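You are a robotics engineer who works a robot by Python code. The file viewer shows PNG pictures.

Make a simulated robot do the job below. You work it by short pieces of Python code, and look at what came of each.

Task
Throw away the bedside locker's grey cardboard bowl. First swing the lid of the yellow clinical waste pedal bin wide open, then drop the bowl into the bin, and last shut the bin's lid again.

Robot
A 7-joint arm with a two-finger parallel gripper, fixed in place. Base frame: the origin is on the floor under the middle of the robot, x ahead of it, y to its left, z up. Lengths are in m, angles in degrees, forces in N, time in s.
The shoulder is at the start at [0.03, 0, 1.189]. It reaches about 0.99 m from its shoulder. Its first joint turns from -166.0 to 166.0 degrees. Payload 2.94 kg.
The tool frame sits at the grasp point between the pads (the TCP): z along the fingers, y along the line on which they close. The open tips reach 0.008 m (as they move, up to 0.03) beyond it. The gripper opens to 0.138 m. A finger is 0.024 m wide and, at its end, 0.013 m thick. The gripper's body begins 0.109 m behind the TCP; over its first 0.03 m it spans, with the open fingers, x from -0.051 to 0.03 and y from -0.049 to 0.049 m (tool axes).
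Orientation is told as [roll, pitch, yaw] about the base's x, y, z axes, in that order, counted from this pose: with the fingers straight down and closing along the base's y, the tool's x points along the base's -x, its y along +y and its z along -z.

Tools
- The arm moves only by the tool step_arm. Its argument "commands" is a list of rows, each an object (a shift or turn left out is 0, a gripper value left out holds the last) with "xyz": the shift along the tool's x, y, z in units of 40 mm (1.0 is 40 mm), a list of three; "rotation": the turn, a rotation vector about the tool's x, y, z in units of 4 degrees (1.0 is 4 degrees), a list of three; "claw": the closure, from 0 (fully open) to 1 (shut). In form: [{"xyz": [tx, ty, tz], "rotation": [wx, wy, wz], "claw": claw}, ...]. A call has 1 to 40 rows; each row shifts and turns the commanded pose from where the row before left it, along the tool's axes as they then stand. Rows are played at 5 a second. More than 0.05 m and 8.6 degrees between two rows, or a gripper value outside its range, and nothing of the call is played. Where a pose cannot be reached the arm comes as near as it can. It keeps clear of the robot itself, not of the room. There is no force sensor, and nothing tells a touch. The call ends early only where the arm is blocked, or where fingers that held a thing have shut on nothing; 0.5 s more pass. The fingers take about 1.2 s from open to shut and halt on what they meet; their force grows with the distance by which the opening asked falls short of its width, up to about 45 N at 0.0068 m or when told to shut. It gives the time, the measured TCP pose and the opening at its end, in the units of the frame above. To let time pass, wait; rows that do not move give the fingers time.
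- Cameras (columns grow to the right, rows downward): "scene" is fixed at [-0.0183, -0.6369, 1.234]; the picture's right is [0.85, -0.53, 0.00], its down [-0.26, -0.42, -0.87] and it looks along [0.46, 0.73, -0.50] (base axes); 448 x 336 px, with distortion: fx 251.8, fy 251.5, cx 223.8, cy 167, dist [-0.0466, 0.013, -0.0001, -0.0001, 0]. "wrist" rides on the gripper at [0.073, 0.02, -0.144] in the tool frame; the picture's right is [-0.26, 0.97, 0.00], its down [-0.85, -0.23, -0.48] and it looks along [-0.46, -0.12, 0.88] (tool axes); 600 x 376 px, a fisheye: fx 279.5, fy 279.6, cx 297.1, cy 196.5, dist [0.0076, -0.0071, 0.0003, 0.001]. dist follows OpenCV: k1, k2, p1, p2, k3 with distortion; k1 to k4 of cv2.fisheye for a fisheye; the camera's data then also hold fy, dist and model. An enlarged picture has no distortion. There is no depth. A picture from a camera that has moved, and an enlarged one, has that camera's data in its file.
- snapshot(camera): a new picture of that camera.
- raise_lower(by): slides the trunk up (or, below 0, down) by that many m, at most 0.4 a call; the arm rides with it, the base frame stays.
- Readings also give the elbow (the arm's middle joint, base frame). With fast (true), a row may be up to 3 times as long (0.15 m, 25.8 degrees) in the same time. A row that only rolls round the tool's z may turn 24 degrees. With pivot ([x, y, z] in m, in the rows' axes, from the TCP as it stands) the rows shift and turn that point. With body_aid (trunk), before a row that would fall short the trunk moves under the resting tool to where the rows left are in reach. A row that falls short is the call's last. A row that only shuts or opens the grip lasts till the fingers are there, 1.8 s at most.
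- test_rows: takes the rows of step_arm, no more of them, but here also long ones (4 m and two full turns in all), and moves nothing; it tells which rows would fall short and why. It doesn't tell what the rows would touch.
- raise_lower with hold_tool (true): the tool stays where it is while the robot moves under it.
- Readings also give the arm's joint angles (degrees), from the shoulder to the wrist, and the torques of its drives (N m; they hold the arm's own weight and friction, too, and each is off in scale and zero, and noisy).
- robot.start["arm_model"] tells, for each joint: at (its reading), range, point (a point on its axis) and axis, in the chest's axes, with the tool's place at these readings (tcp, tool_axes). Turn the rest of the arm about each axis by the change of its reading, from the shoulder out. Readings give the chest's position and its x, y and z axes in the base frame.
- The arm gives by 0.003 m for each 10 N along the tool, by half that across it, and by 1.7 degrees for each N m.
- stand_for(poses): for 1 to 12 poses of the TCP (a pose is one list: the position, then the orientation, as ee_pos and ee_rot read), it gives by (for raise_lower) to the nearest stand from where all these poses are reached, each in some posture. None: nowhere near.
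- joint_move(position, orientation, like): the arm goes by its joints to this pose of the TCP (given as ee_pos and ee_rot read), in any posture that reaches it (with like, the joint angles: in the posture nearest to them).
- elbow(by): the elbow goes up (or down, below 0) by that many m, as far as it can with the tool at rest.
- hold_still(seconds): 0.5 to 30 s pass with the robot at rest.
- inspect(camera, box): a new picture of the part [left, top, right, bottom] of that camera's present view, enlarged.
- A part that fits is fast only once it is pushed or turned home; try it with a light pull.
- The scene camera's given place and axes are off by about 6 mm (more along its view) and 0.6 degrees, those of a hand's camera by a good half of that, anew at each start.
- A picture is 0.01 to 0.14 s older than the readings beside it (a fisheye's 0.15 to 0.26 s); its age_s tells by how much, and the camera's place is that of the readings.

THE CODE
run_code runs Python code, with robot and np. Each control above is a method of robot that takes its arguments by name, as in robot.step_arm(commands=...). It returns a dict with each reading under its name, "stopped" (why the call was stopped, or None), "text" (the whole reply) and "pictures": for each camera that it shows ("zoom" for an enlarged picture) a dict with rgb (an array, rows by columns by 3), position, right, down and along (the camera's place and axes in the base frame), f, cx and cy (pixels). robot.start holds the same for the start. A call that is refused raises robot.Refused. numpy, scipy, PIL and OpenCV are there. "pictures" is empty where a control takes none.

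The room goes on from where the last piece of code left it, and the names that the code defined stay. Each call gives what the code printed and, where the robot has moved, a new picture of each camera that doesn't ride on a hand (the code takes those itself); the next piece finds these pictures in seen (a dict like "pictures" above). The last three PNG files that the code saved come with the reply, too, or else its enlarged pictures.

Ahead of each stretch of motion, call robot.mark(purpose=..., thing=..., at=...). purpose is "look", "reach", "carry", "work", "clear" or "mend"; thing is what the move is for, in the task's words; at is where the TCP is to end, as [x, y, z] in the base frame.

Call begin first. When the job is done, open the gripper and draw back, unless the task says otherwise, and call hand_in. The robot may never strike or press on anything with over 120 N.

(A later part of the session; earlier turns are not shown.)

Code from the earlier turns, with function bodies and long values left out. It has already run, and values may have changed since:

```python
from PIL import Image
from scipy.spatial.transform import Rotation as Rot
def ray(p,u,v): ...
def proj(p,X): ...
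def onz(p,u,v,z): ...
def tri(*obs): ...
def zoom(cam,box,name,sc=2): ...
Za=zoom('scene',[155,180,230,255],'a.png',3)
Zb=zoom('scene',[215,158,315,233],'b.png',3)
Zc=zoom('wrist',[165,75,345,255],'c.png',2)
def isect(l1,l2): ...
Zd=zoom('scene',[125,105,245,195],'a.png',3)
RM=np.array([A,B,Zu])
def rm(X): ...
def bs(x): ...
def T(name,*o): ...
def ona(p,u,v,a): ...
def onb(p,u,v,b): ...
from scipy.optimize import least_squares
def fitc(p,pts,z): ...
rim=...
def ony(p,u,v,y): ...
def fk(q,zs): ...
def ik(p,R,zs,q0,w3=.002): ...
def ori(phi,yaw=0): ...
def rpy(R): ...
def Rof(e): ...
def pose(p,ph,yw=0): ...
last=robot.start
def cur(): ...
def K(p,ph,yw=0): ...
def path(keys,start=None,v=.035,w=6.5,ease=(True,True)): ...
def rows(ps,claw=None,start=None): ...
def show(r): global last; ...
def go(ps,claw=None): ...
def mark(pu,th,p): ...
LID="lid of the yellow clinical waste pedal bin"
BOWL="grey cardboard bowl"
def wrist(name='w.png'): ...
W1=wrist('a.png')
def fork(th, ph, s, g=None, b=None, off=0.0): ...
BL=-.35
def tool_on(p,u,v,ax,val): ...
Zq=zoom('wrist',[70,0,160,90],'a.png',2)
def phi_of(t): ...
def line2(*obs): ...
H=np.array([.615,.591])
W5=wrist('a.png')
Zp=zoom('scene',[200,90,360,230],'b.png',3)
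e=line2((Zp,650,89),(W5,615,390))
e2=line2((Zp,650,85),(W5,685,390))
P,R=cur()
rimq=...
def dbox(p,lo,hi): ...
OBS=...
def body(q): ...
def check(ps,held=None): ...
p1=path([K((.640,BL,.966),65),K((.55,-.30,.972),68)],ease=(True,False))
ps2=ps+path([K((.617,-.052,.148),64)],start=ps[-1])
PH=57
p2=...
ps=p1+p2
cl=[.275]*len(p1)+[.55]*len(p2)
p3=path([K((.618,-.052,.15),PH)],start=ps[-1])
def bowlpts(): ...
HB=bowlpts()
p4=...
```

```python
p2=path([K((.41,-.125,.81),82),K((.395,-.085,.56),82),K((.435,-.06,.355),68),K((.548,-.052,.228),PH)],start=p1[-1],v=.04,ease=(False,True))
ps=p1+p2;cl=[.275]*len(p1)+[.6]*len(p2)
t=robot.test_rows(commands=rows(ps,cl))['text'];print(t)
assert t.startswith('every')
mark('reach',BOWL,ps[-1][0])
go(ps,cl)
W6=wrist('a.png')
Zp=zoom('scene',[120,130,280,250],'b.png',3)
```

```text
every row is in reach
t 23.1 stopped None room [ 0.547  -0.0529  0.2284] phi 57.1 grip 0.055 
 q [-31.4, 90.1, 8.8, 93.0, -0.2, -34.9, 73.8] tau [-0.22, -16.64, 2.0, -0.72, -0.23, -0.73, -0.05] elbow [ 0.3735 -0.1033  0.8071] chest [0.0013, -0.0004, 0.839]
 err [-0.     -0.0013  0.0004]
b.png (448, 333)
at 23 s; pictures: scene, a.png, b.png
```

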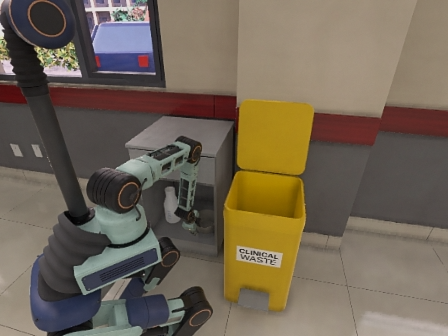

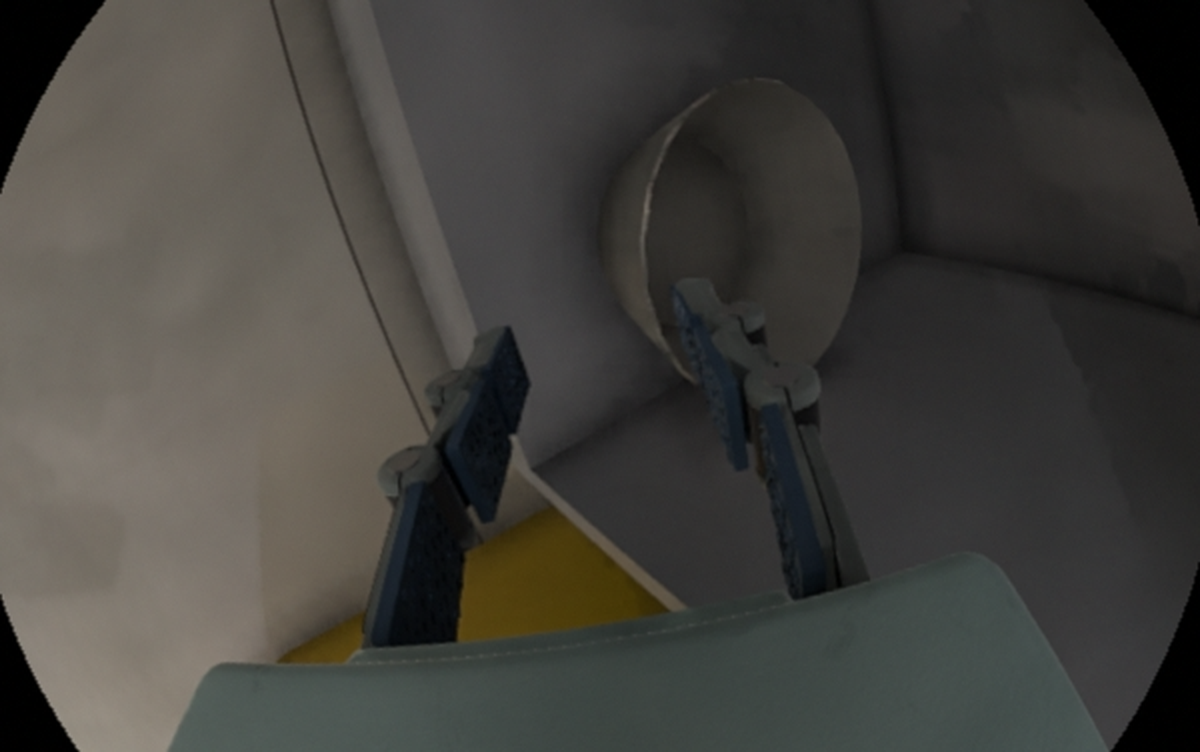

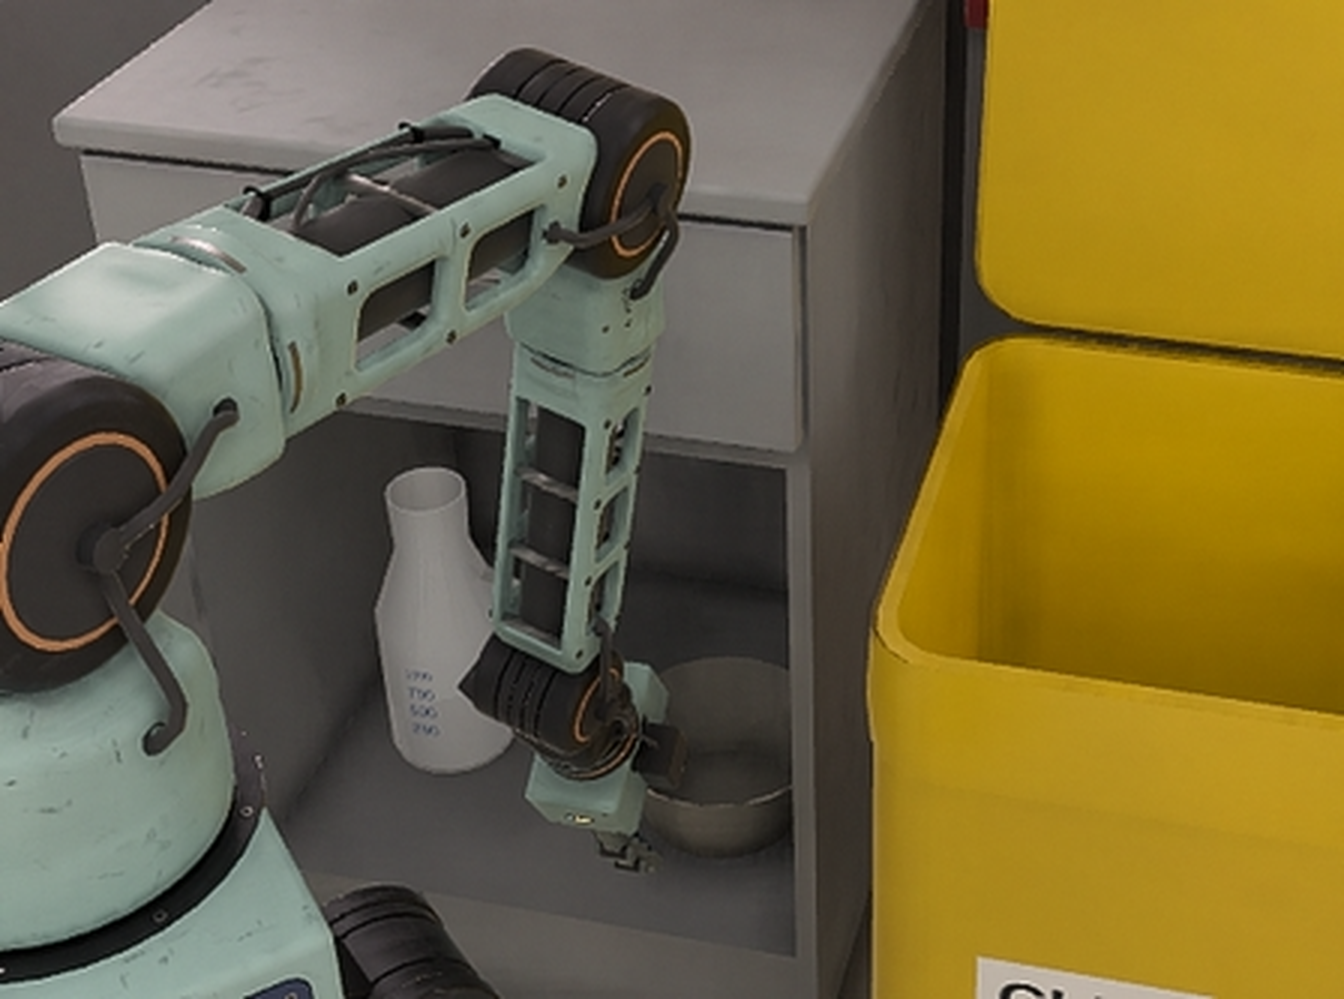

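```python
rim6=[(643,240),(650,185),(668,138),(712,92),(745,79),(780,82),(820,110),(848,155),(861,220),(856,280),(838,330),(648,285),(662,335),(690,378)]
for z in (.15,.155,.16,.165,.17): print(z,fitc(W6,rim6,z),fitc(Za,rim,z)[0],fitc(Zq,rimq,z)[0])
T('shelf FR',(Za,968,868),(Zc,1014,197),(W6,531,469))
T('shelf FR',(Zq,438,1036),(W6,531,469))
print('side wall',rm(onz(W6,905,252,.085)),rm(onz(W6,531,469,.085)),ona(W6,685,607,.552))
print('box on hand',tool_on(Zp,686,750,2,-.16),tool_on(Zp,678,728,2,-.19))
print('rim front',line2((W6,645,268),(Za,800,624)), 'W1 front rim',fitc(W1,[(706,222),(712,198),(728,178),(750,169)],.16),rm(onz(W1,712,198,.16)),rm(onz(W1,720,186,.16)))
Zs=zoom('wrist',[280,25,450,205],'b.png',2)
```

```text
0.15 (array([ 0.7189, -0.0698,  0.0936]), np.float64(0.000751077471066508)) [ 0.7031 -0.049   0.0855] [ 0.7287 -0.0476  0.0892]
0.155 (array([ 0.7134, -0.0676,  0.0914]), np.float64(0.0007332878576767898)) [ 0.6977 -0.0508  0.0851] [ 0.722  -0.0499  0.0883]
0.16 (array([ 0.7079, -0.0655,  0.0892]), np.float64(0.0007154982442150598)) [ 0.6923 -0.0526  0.0847] [ 0.7152 -0.0523  0.0873]
0.165 (array([ 0.7024, -0.0634,  0.087 ]), np.float64(0.0006977086310512304)) [ 0.6869 -0.0544  0.0844] [ 0.7085 -0.0547  0.0864]
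0.17 (array([ 0.6969, -0.0612,  0.0847]), np.float64(0.0006799190176611652)) [ 0.6815 -0.0562  0.084 ] [ 0.7017 -0.057   0.0855]
shelf FR [0.4987 0.2858 0.0895] room [ 0.5542 -0.1525  0.0895] [0.0064, 0.0023, 0.0044]
shelf FR [0.4993 0.2872 0.0982] room [ 0.5556 -0.1519  0.0982] [0.0008, 0.0008]
side wall [ 0.992  -0.1668  0.085 ] [ 0.5584 -0.1599  0.085 ] [ 0.552  -0.1492  0.2392]
box on hand [-0.0552 -0.0075 -0.16  ] [-0.0551 -0.0022 -0.19  ]
rim front [0.6455 0.1225] W1 front rim (array([ 0.6906, -0.0616,  0.0816]), np.float64(0.0004580111953790683)) [ 0.6099 -0.0707  0.16  ] [ 0.6103 -0.049   0.16  ]
b.png (600, 600)
at 23 s; pictures: b.png
```

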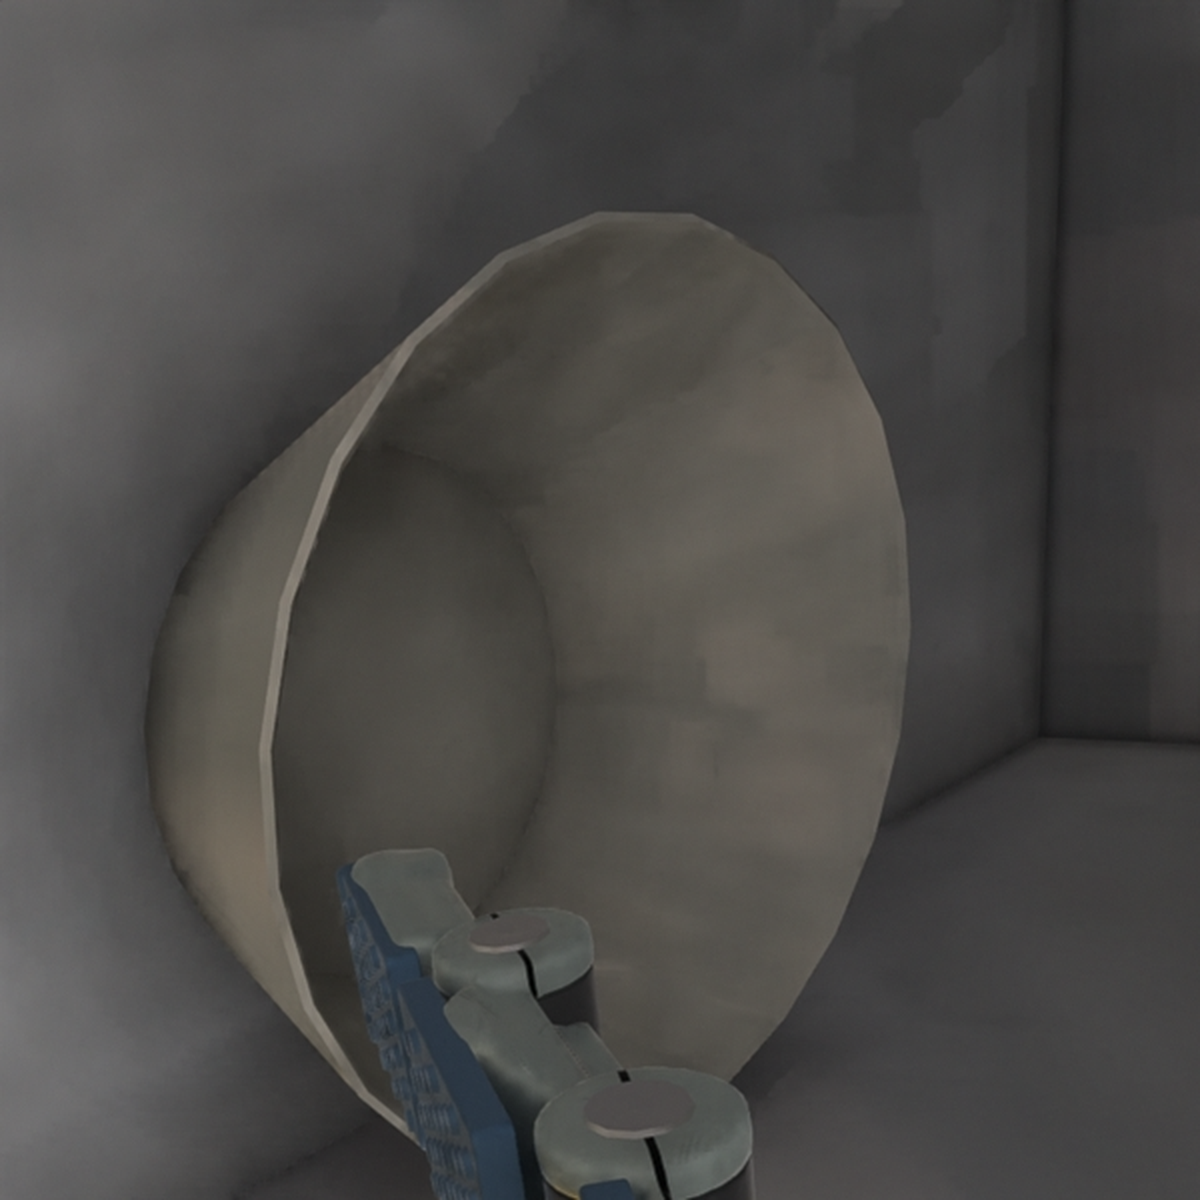

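```python
ps=path([K((.583,-.055,.203),58),K((.612,-.056,.165),59)],v=.025)
ps=ps+[ps[-1]];cl=[.6]*(len(ps)-1)+[1]
check(ps[-4:])
t=robot.test_rows(commands=rows(ps,cl))['text'];print(t)
assert t.startswith('every')
mark('reach',BOWL,ps[-1][0])
rs=rows(ps,cl);rs[-1]={'claw':1.0}
show(robot.step_arm(commands=rs))
W7=wrist('a.png')
Zp=zoom('scene',[150,175,250,250],'b.png',3)
```

```text
[ 0.599 -0.056  0.186] [-36.  98.   5.  74.  -1. -23.  80.] 0.0 side 0.026 
[ 0.608 -0.056  0.172] [-38. 100.   4.  69.  -3. -20.  84.] 0.0 side 0.024 
[ 0.612 -0.056  0.165] [-39. 102.   2.  66.  -4. -19.  87.] 0.0 side 0.023 
[ 0.612 -0.056  0.165] [-40. 102.   2.  66.  -5. -19.  89.] 0.0 handle 0.022 
every row is in reach
t 25.6 stopped None room [ 0.614  -0.0567  0.1656] phi 59.2 grip 0.0062 
 q [-34.5, 101.8, 8.4, 66.5, 2.6, -18.6, 72.4] tau [-0.52, -17.38, 1.67, -2.9, -0.05, -0.69, -0.08] elbow [ 0.3615 -0.0812  0.7322] chest [0.0013, -0.0004, 0.8389]
b.png (448, 333)
at 26 s; pictures: scene, a.png, b.png
```

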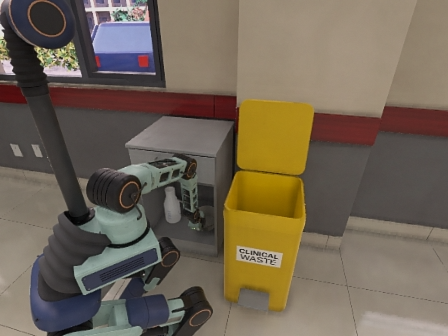

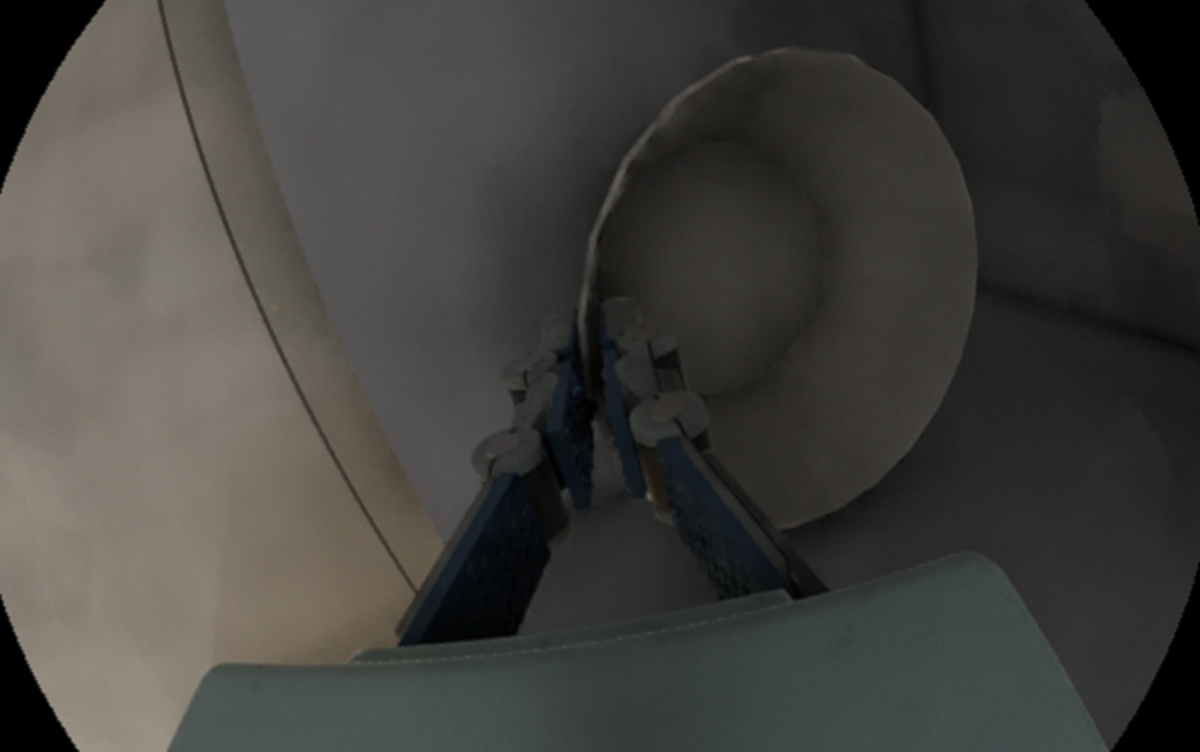

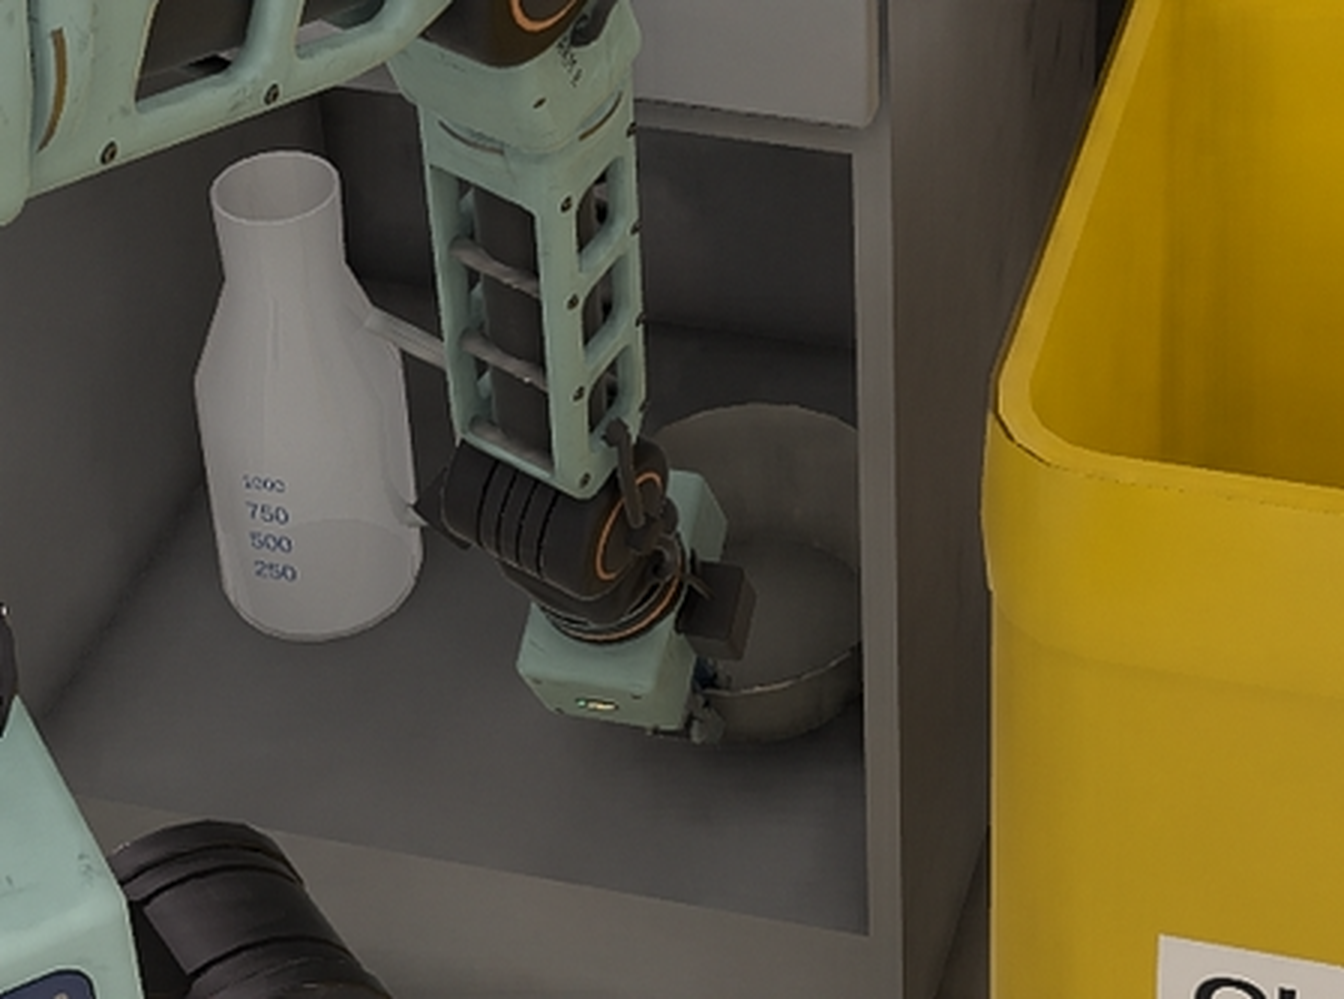

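```python
rim7=[(584,300),(594,240),(625,165),(675,100),(740,60),(790,47),(850,55),(905,90),(950,145),(973,215),(977,280),(960,360),(925,430),(870,490),(800,526)]
P,R=cur()
def rimfit(x,ret=False):
    n=Rot.from_euler('xy',x[3:5],degrees=True).apply([0,0,1.]);out=[]
    for uv in rim7:
        o,d=ray(W7,*uv);o=rm(o);d=rm(d);X=o+d*((x[:3]-o)@n)/(d@n);out.append(np.linalg.norm(X-x[:3])-.085)
    return np.array(out)
r=least_squares(rimfit,[.695,-.056,.185,0,-12]);print(r.x,abs(r.fun).max())
t=np.linspace(0,2*np.pi,36);Pb=np.r_[np.c_[.086*np.cos(t),.086*np.sin(t),0*t],np.c_[.06*np.cos(t),.06*np.sin(t),0*t-.078]]
HB=((Rot.from_euler('xy',r.x[3:5],degrees=True).apply(Pb)+r.x[:3])@RM-P)@R
print('rim centre in tool',HB[:35].mean(0))
p4=path([K((.592,-.044,.198),58),K((.47,-.04,.25),62)],v=.028,ease=(True,False))
p4+=path([K((.39,-.066,.37),79),K((.335,-.10,.51),90),K((.322,-.115,.68),91),K((.325,-.21,.755),86),K((.36,-.385,.735),80),K((.372,-.42,.61),78)],start=p4[-1],v=.037,ease=(False,True))
check(p4,HB);print(len(p4),robot.test_rows(commands=rows(p4))['text'])
```

```text
[  0.6919  -0.06     0.191   -2.4772 -12.1903] 0.0006975872250531145
rim centre in tool [-0.0034  0.0799  0.0181]
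[ 0.61  -0.053  0.174] [-37. 100.   6.  69.  -0. -20.  79.] 0.0 side 0.027 | bowl side 0.007
[ 0.601 -0.047  0.188] [-39.  97.   4.  75.  -1. -23.  83.] 0.0 handle 0.021 | bowl side 0.013
[ 0.583 -0.043  0.205] [-40.  94.   2.  82.  -2. -28.  86.] 0.0 handle 0.021 | bowl jug 0.016
[ 0.563 -0.042  0.219] [-41.  91.   1.  88.  -2. -31.  88.] 0.0 handle 0.026 | bowl jug 0.015
[ 0.541 -0.041  0.231] [-42.  88.   1.  94.  -2. -33.  89.] 0.0 handle 0.034 | bowl jug 0.018
[ 0.518 -0.04   0.24 ] [-42.  86.   0.  99.  -2. -35.  89.] 0.0 handle 0.043 | bowl side 0.019
[ 0.494 -0.04   0.247] [-42.  85.   0. 103.  -2. -37.  89.] 0.0 handle 0.052 | bowl side 0.020
[ 0.47 -0.04  0.25] [-42.  85.   0. 107.  -2. -40.  89.] 0.0 handle 0.059 | bowl side 0.020
[ 0.448 -0.046  0.278] [-41.  79.  -0. 114.  -3. -36.  89.] 0.0 handle 0.075 | bowl side 0.017
[ 0.427 -0.052  0.307] [-40.  73.  -0. 119.  -4. -31.  88.] 0.0 handle 0.088 | bowl side 0.018
[ 0.408 -0.059  0.338] [-39.  67.  -0. 123.  -5. -25.  88.] 0.0 handle 0.099 | bowl side 0.020
[ 0.391 -0.066  0.369] [-38.  61.  -0. 127.  -6. -18.  88.] 0.0 handle 0.104 | bowl side 0.025
[ 0.375 -0.074  0.4  ] [-36.  54.  -0. 130.  -7. -12.  87.] 0.0 handle 0.104 | bowl side 0.032
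[ 0.359 -0.083  0.432] [-34.  48.   0. 132.  -8.  -6.  87.] 0.0 binL 0.102 | bowl side 0.040
[ 0.346 -0.091  0.465] [-32.  42.   1. 135.  -9.   1.  86.] 0.0 binL 0.094 | bowl side 0.050
[ 0.337 -0.098  0.499] [-29.  36.   2. 136.  -8.   8.  84.] 0.0 binL 0.092 | bowl side 0.057
[ 0.332 -0.103  0.535] [-29.  29.   2. 136.  -5.  15.  80.] 0.0 binL 0.101 | bowl drawer 0.042
[ 0.328 -0.105  0.571] [-29.  23.   2. 137.  -3.  22.  78.] 0.0 binL 0.119 | bowl drawer 0.040
[ 0.325 -0.107  0.607] [-29.  17.   1. 136.  -1.  29.  76.] 0.0 binL 0.132 | bowl drawer 0.043
[ 0.323 -0.11   0.644] [-29.  11.   0. 136.  -1.  36.  75.] 0.0 binL 0.132 | bowl drawer 0.045
[ 0.322 -0.115  0.68 ] [-28.   5.  -0. 134.  -0.  41.  73.] 0.0 binL 0.138 | bowl drawer 0.045
[ 0.322 -0.133  0.711] [-25.   1.  -1. 132.   0.  46.  69.] 0.0 binL 0.139 | bowl drawer 0.044
[ 0.323 -0.16   0.735] [-21.  -0.  -1. 129.   1.  50.  64.] 0.0 binL 0.136 | bowl drawer 0.042
[ 0.324 -0.192  0.752] [-16.  -0.  -1. 126.   2.  52.  58.] 0.0 binL 0.133 | bowl drawer 0.042
[ 0.327 -0.228  0.755] [-10.   2.  -1. 124.   4.  51.  52.] 0.0 binL 0.123 | bowl drawer 0.050
[ 0.332 -0.264  0.753] [ -5.   5.  -1. 120.   5.  51.  46.] 0.0 binL 0.118 | bowl binL 0.055
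[ 0.339 -0.299  0.75 ] [ -1.   9.  -1. 116.   7.  50.  41.] 0.0 binF 0.115 | bowl binL 0.055
[ 0.347 -0.335  0.747] [  2.  13.  -0. 111.   8.  51.  38.] 0.0 binF 0.110 | bowl binL 0.059
[ 0.356 -0.369  0.74 ] [  5.  18.  -0. 106.   9.  51.  34.] 0.0 binF 0.104 | bowl binL 0.071
[ 0.364 -0.397  0.721] [  7.  22.   0. 102.  11.  49.  31.] 0.0 binF 0.086 | bowl binL 0.081
[ 0.367 -0.41   0.687] [  8.  27.   0. 102.  12.  45.  29.] 0.0 binF 0.055 | bowl binF 0.079
[ 0.37  -0.417  0.652] [  8.  31.   0. 102.  14.  41.  27.] 0.0 binF 0.027 | bowl binB 0.071
[ 0.371 -0.42   0.625] [  9.  34.   0. 102.  15.  38.  25.] 0.0 binF 0.017 | bowl binB 0.060
[ 0.372 -0.42   0.61 ] [  9.  35.   0. 103.  16.  36.  24.] 0.0 binF 0.016 | bowl binR 0.057
34 every row is in reach
at 26 s; pictures: scene
```

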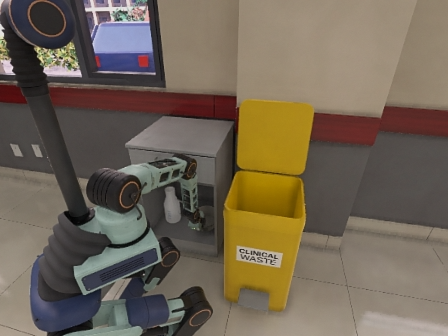

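```python
p4=path([K((.585,-.046,.198),58),K((.475,-.041,.248),62)],v=.028,ease=(True,False))
p4+=path([K((.39,-.066,.37),79),K((.335,-.10,.51),90),K((.322,-.115,.68),91),K((.325,-.21,.755),86),K((.362,-.385,.735),80),K((.377,-.418,.612),78)],start=p4[-1],v=.036,ease=(False,True))
t=robot.test_rows(commands=rows(p4))['text'];print(len(p4),t)
assert t.startswith('every')
mark('carry',BOWL,p4[-1][0])
go(p4)
W8=wrist('a.png')
Zp=zoom('scene',[140,90,360,255],'b.png',3)
```

```text
34 every row is in reach
t 32.8 stopped None room [ 0.3732 -0.418   0.6088] phi 78.0 grip 0.0062 
 q [-3.3, 36.1, -14.9, 102.9, 30.4, 38.5, 13.4] tau [-0.61, -15.71, -0.63, -4.65, 0.12, -0.18, -0.03] elbow [ 0.1914 -0.1893  1.1101] chest [0.0013, -0.0004, 0.839]
 err [-0.0026 -0.0027 -0.0032]
b.png (448, 333)
at 33 s; pictures: scene, a.png, b.png
```

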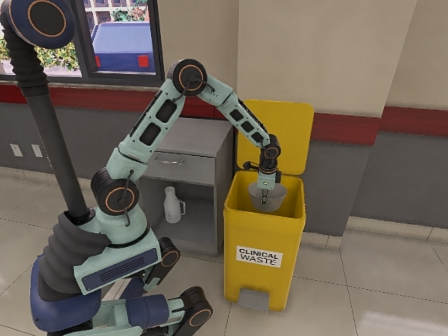

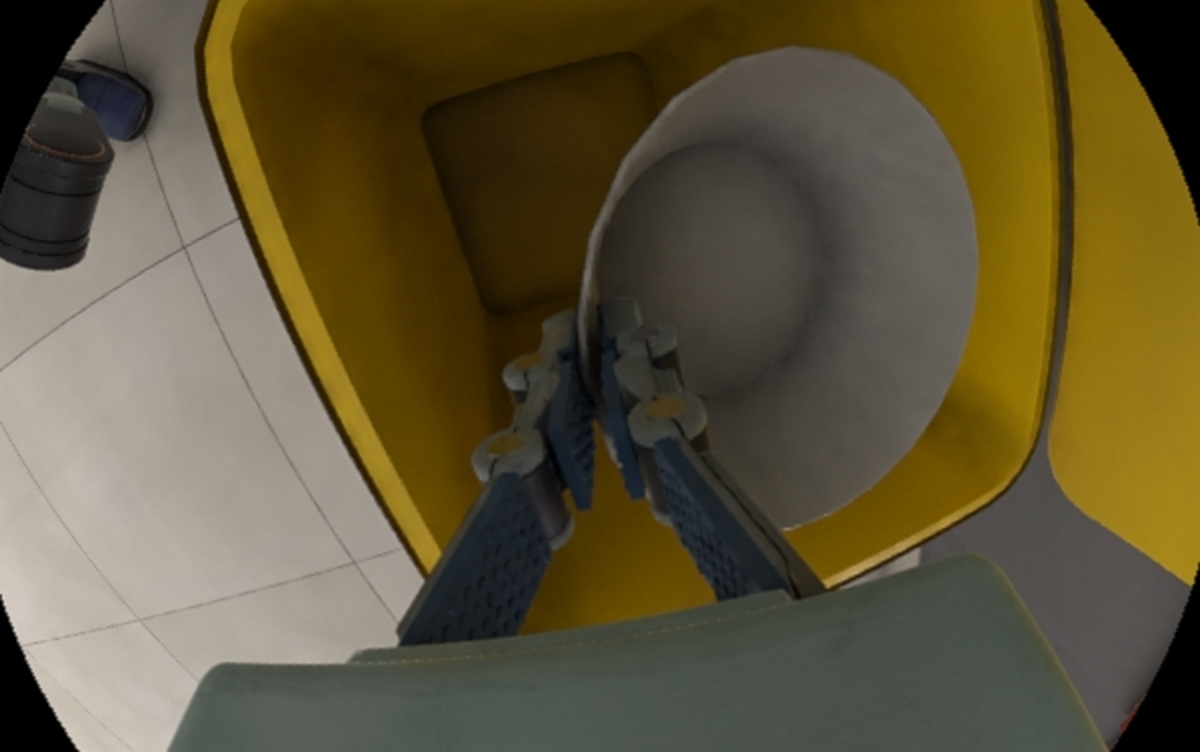

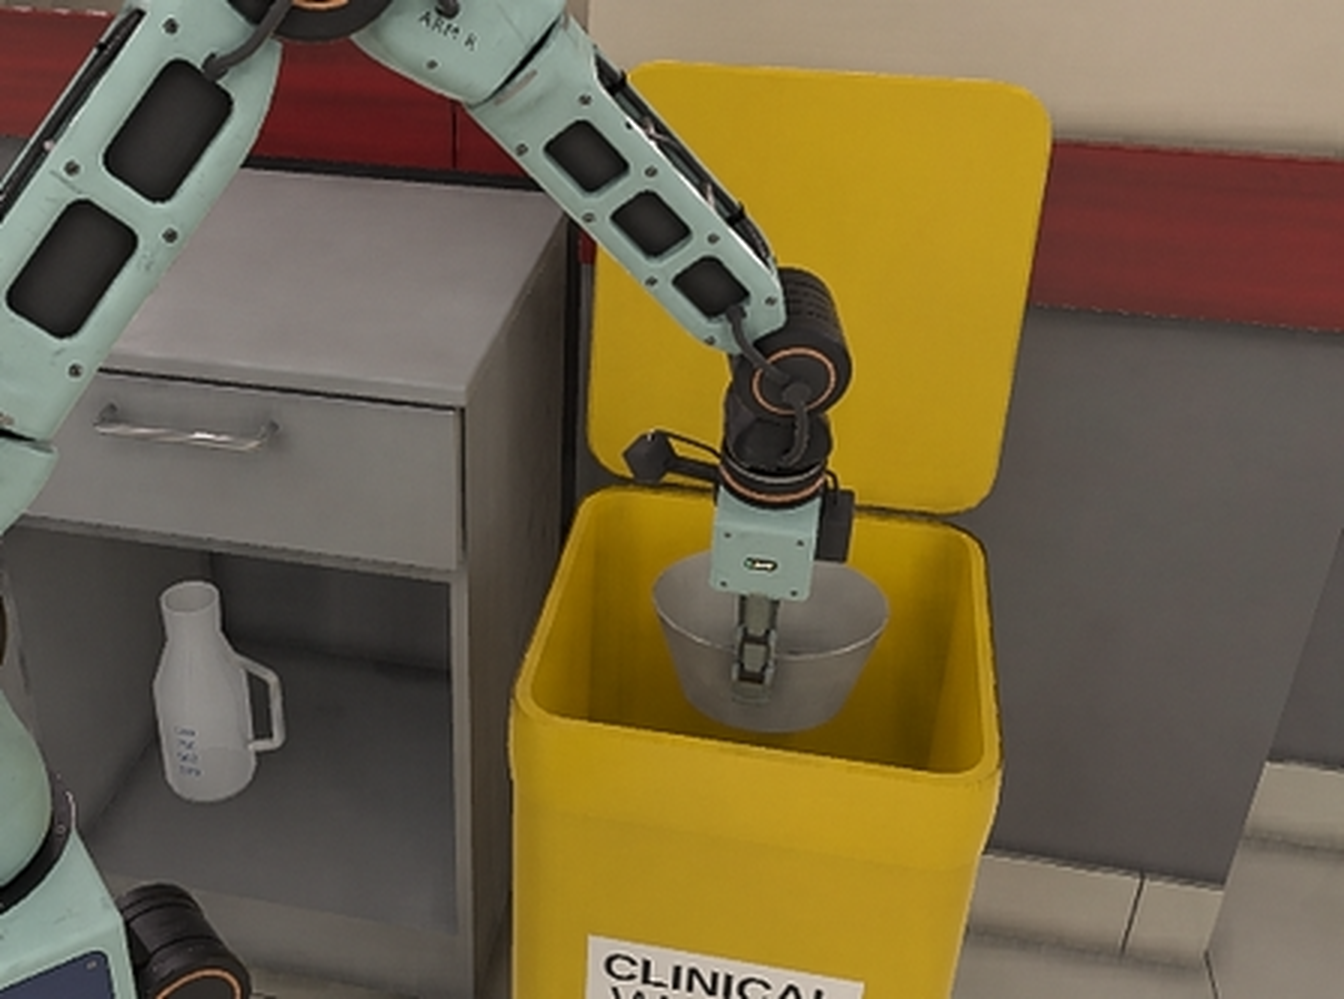

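```python
mark('clear',BOWL,cur()[0])
show(robot.step_arm(commands=[{'claw':.6}]))
W9=wrist('a.png')
```

```text
t 33.8 stopped None room [ 0.3731 -0.4181  0.6103] phi 78.0 grip 0.0546 
 q [-3.4, 35.9, -15.0, 102.9, 30.3, 38.6, 13.5] tau [-0.1, -14.66, -0.86, -4.6, 0.17, -0.08, -0.06] elbow [ 0.1921 -0.1849  1.1125] chest [0.0013, -0.0004, 0.839]
at 34 s; pictures: scene, a.png
```

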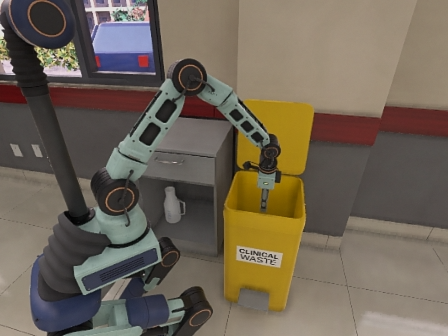

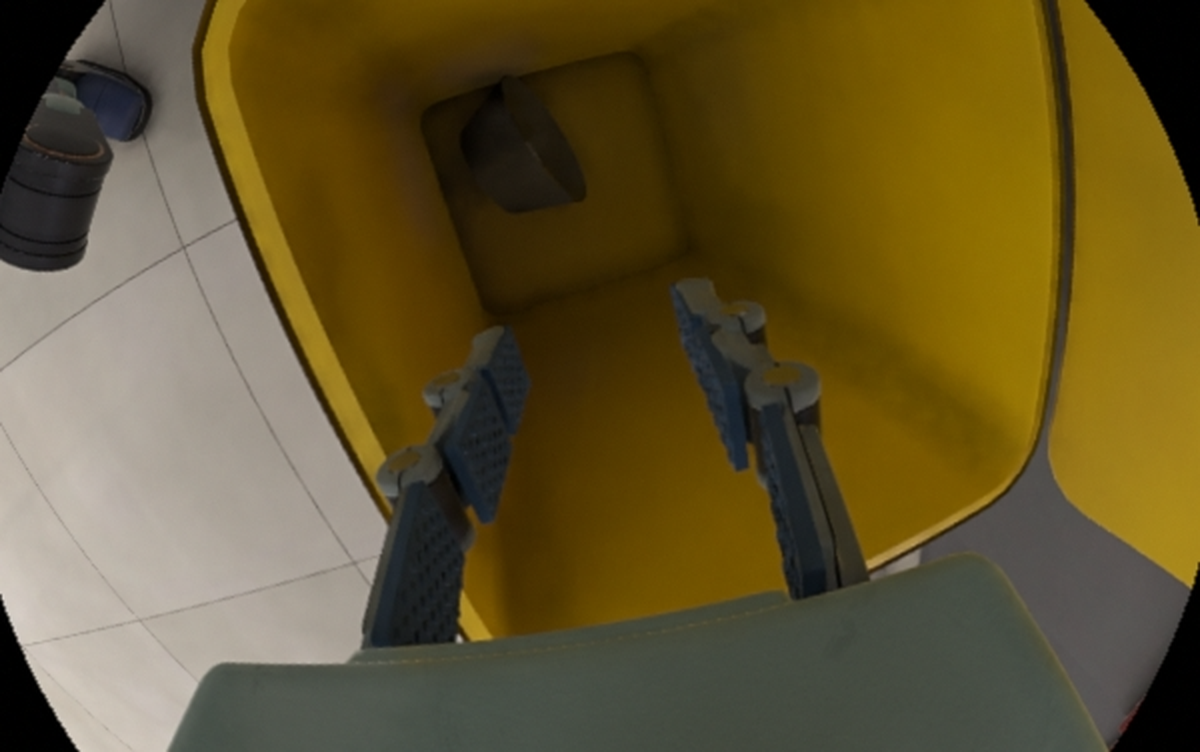

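```python
TIP=.0245;kf=fork(96.3,64,.063,g=.083);TIP=.026
pa=path([K((.42,-.40,.76),72),K((.54,-.365,.935),64),K((.615,BL,.972),62)],v=.038,ease=(True,False))
pa+=path([K((.655,BL,.953),62),kf],start=pa[-1],v=.022,ease=(False,True))
cl=[.6,.6]+[.4]*(len(pa)-2)
print(np.array([rm(p) for p,R in pa]).round(3))
t=robot.test_rows(commands=rows(pa,cl))['text'];print(len(pa),t)
assert t.startswith('every')
mark('reach',LID,pa[-1][0])
go(pa,cl)
W10=wrist('a.png')
```

```text
[[ 0.376 -0.417  0.625]
 [ 0.383 -0.414  0.653]
 [ 0.393 -0.41   0.689]
 [ 0.406 -0.405  0.724]
 [ 0.42  -0.4    0.759]
 [ 0.435 -0.395  0.793]
 [ 0.453 -0.389  0.826]
 [ 0.472 -0.383  0.858]
 [ 0.494 -0.377  0.889]
 [ 0.519 -0.37   0.917]
 [ 0.548 -0.363  0.94 ]
 [ 0.58  -0.357  0.958]
 [ 0.615 -0.35   0.972]
 [ 0.632 -0.35   0.968]
 [ 0.648 -0.35   0.959]
 [ 0.66  -0.35   0.945]
 [ 0.666 -0.35   0.929]
 [ 0.668 -0.35   0.915]
 [ 0.668 -0.35   0.908]]
19 every row is in reach
t 38.8 stopped None room [ 0.6653 -0.3485  0.9107] phi 63.3 grip 0.0828 
 q [-17.9, 44.0, -12.7, 39.0, 24.3, 75.8, 53.5] tau [-0.72, -19.38, 0.1, -5.76, 0.32, -0.54, -0.06] elbow [ 0.2597 -0.1521  1.0748] chest [0.0013, -0.0004, 0.839]
 err [-0.003  -0.0009  0.0027]
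at 39 s; pictures: scene, a.png
```

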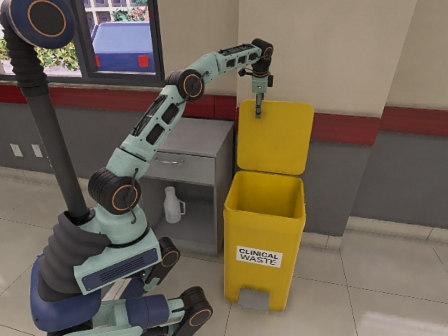

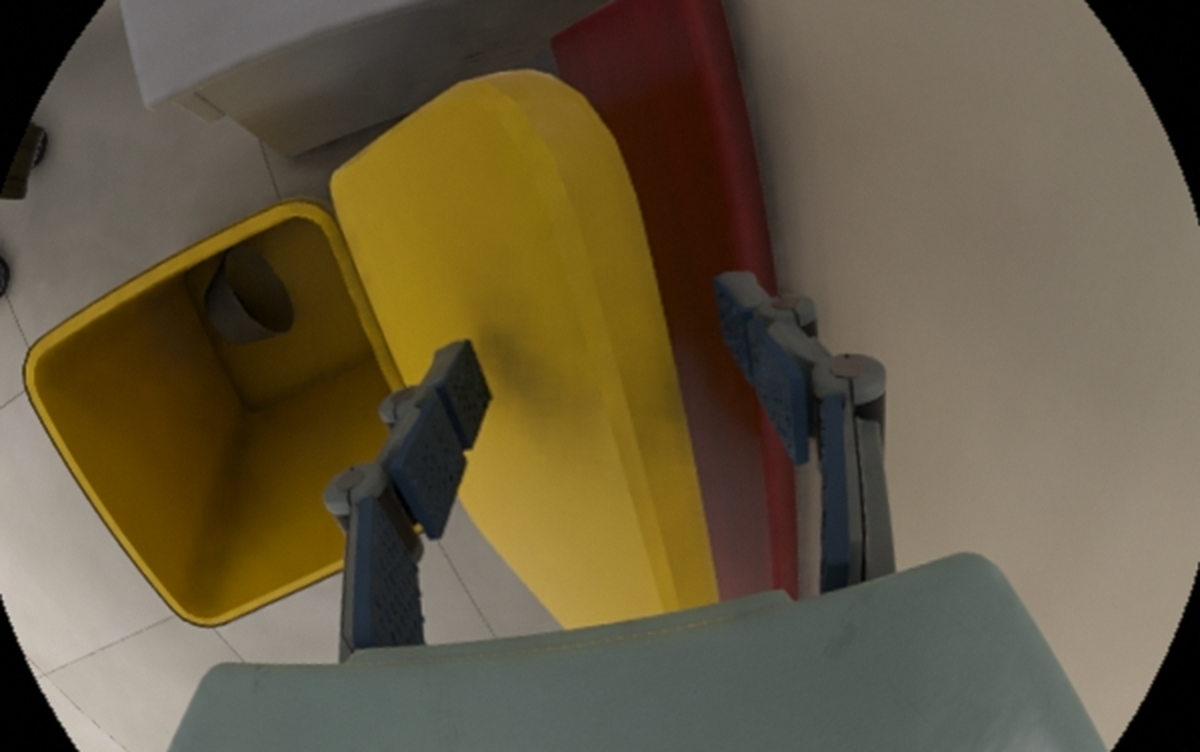

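```python
H=np.array([.615,.591]);L=.341
ks=[fork(t,ph,s) for t,ph,s in((89,61,.06),(80,56,.054))]
H=np.array([.607,.603]);L=.338
ks+=[fork(t,phi_of(t),np.interp(t,[0,7,25,70],[.012,.012,.035,.056])) for t in (70,60,50,40,30,20,12)]
pc=path(ks,v=.03,ease=(True,False))
pc+=path([K((.261,BL,.672),6),K((.257,BL,.64),5),K((.255,BL,.618),5)],start=pc[-1],v=.018,ease=(False,True))
print(np.array([rm(p) for p,R in pc]).round(3))
t=robot.test_rows(commands=rows(pc,.5))['text'];print(len(pc),t)
assert t.startswith('every')
mark('work',LID,pc[-1][0])
go(pc,.5)
W11=wrist('a.png')
```

```text
[[ 0.654 -0.349  0.911]
 [ 0.631 -0.35   0.911]
 [ 0.602 -0.35   0.913]
 [ 0.572 -0.35   0.914]
 [ 0.543 -0.35   0.912]
 [ 0.514 -0.35   0.908]
 [ 0.485 -0.35   0.9  ]
 [ 0.458 -0.35   0.889]
 [ 0.432 -0.35   0.876]
 [ 0.407 -0.35   0.861]
 [ 0.383 -0.35   0.843]
 [ 0.361 -0.35   0.823]
 [ 0.341 -0.35   0.801]
 [ 0.323 -0.35   0.778]
 [ 0.305 -0.35   0.754]
 [ 0.289 -0.35   0.73 ]
 [ 0.274 -0.35   0.704]
 [ 0.266 -0.35   0.689]
 [ 0.261 -0.35   0.672]
 [ 0.259 -0.35   0.655]
 [ 0.257 -0.35   0.638]
 [ 0.256 -0.35   0.625]
 [ 0.255 -0.35   0.618]]
23 every row is in reach
t 43.8 stopped None room [ 0.2538 -0.348   0.6189] phi 5.3 grip 0.0688 
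 q [36.2, 60.5, -14.8, 126.1, 90.3, 97.6, -95.4] tau [-0.28, -13.56, 0.2, -0.23, -0.17, 1.17, -0.16] elbow [ 0.0636 -0.3483  0.9871] chest [0.0013, -0.0004, 0.8392]
 err [-0.0022  0.0006  0.0009]
at 44 s; pictures: scene, a.png
```

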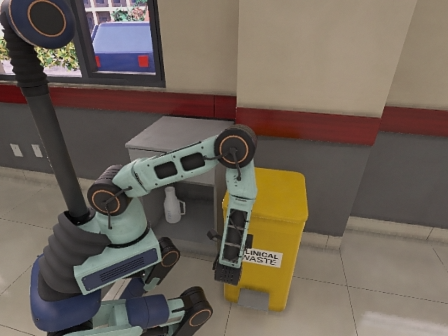

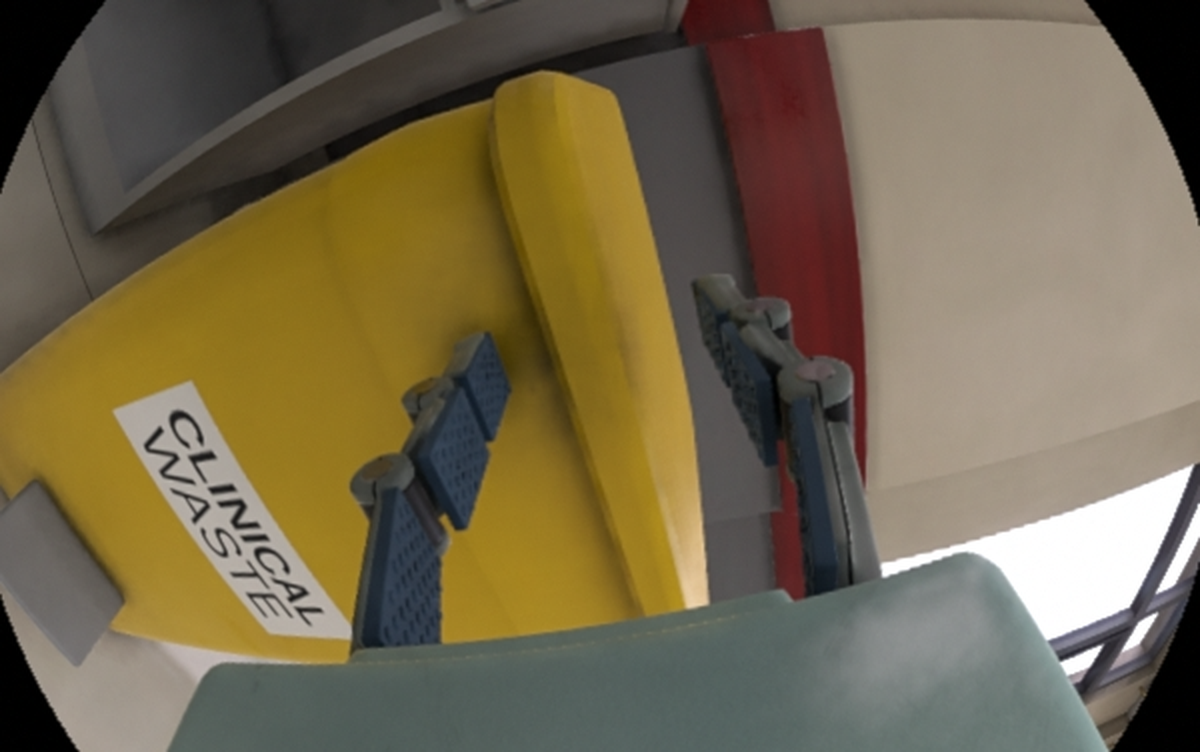

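```python
print('lip bottom',ona(W11,540,300,.269),ona(W11,590,450,.269))
pd_=path([K((.205,BL,.622),6),K((.15,BL,.65),10)],v=.03)
t=robot.test_rows(commands=rows(pd_,0))['text'];print(len(pd_),t)
assert t.startswith('every')
mark('clear',LID,pd_[-1][0])
go(pd_,0)
W12=wrist('a.png')
Zb2=zoom('scene',[215,158,315,233],'b.png',3)
Za2=zoom('scene',[155,180,230,255],'c.png',3)
Image.fromarray(((Zb['rgb'].astype(int)+Zb2['rgb'])//2).astype('uint8')).save('b.png')
Image.fromarray(((Za['rgb'].astype(int)+Za2['rgb'])//2).astype('uint8')).save('c.png')
```

```text
lip bottom [ 0.269  -0.3244  0.6087] [ 0.269  -0.3803  0.6087]
6 every row is in reach
t 45.5 stopped None room [ 0.149  -0.3508  0.6532] phi 10.4 grip 0.1376 
 q [45.6, 53.1, -23.4, 125.9, 75.2, 98.4, -91.5] tau [-0.22, -12.69, -0.79, -0.77, -0.14, 1.13, -0.04] elbow [-0.0001 -0.3268  1.0306] chest [0.0006, 0.0001, 0.8388]
 err [-0.0001 -0.0013  0.0032]
b.png (448, 333)
c.png (448, 333)
at 45 s; pictures: scene, a.png, b.png, c.png
```

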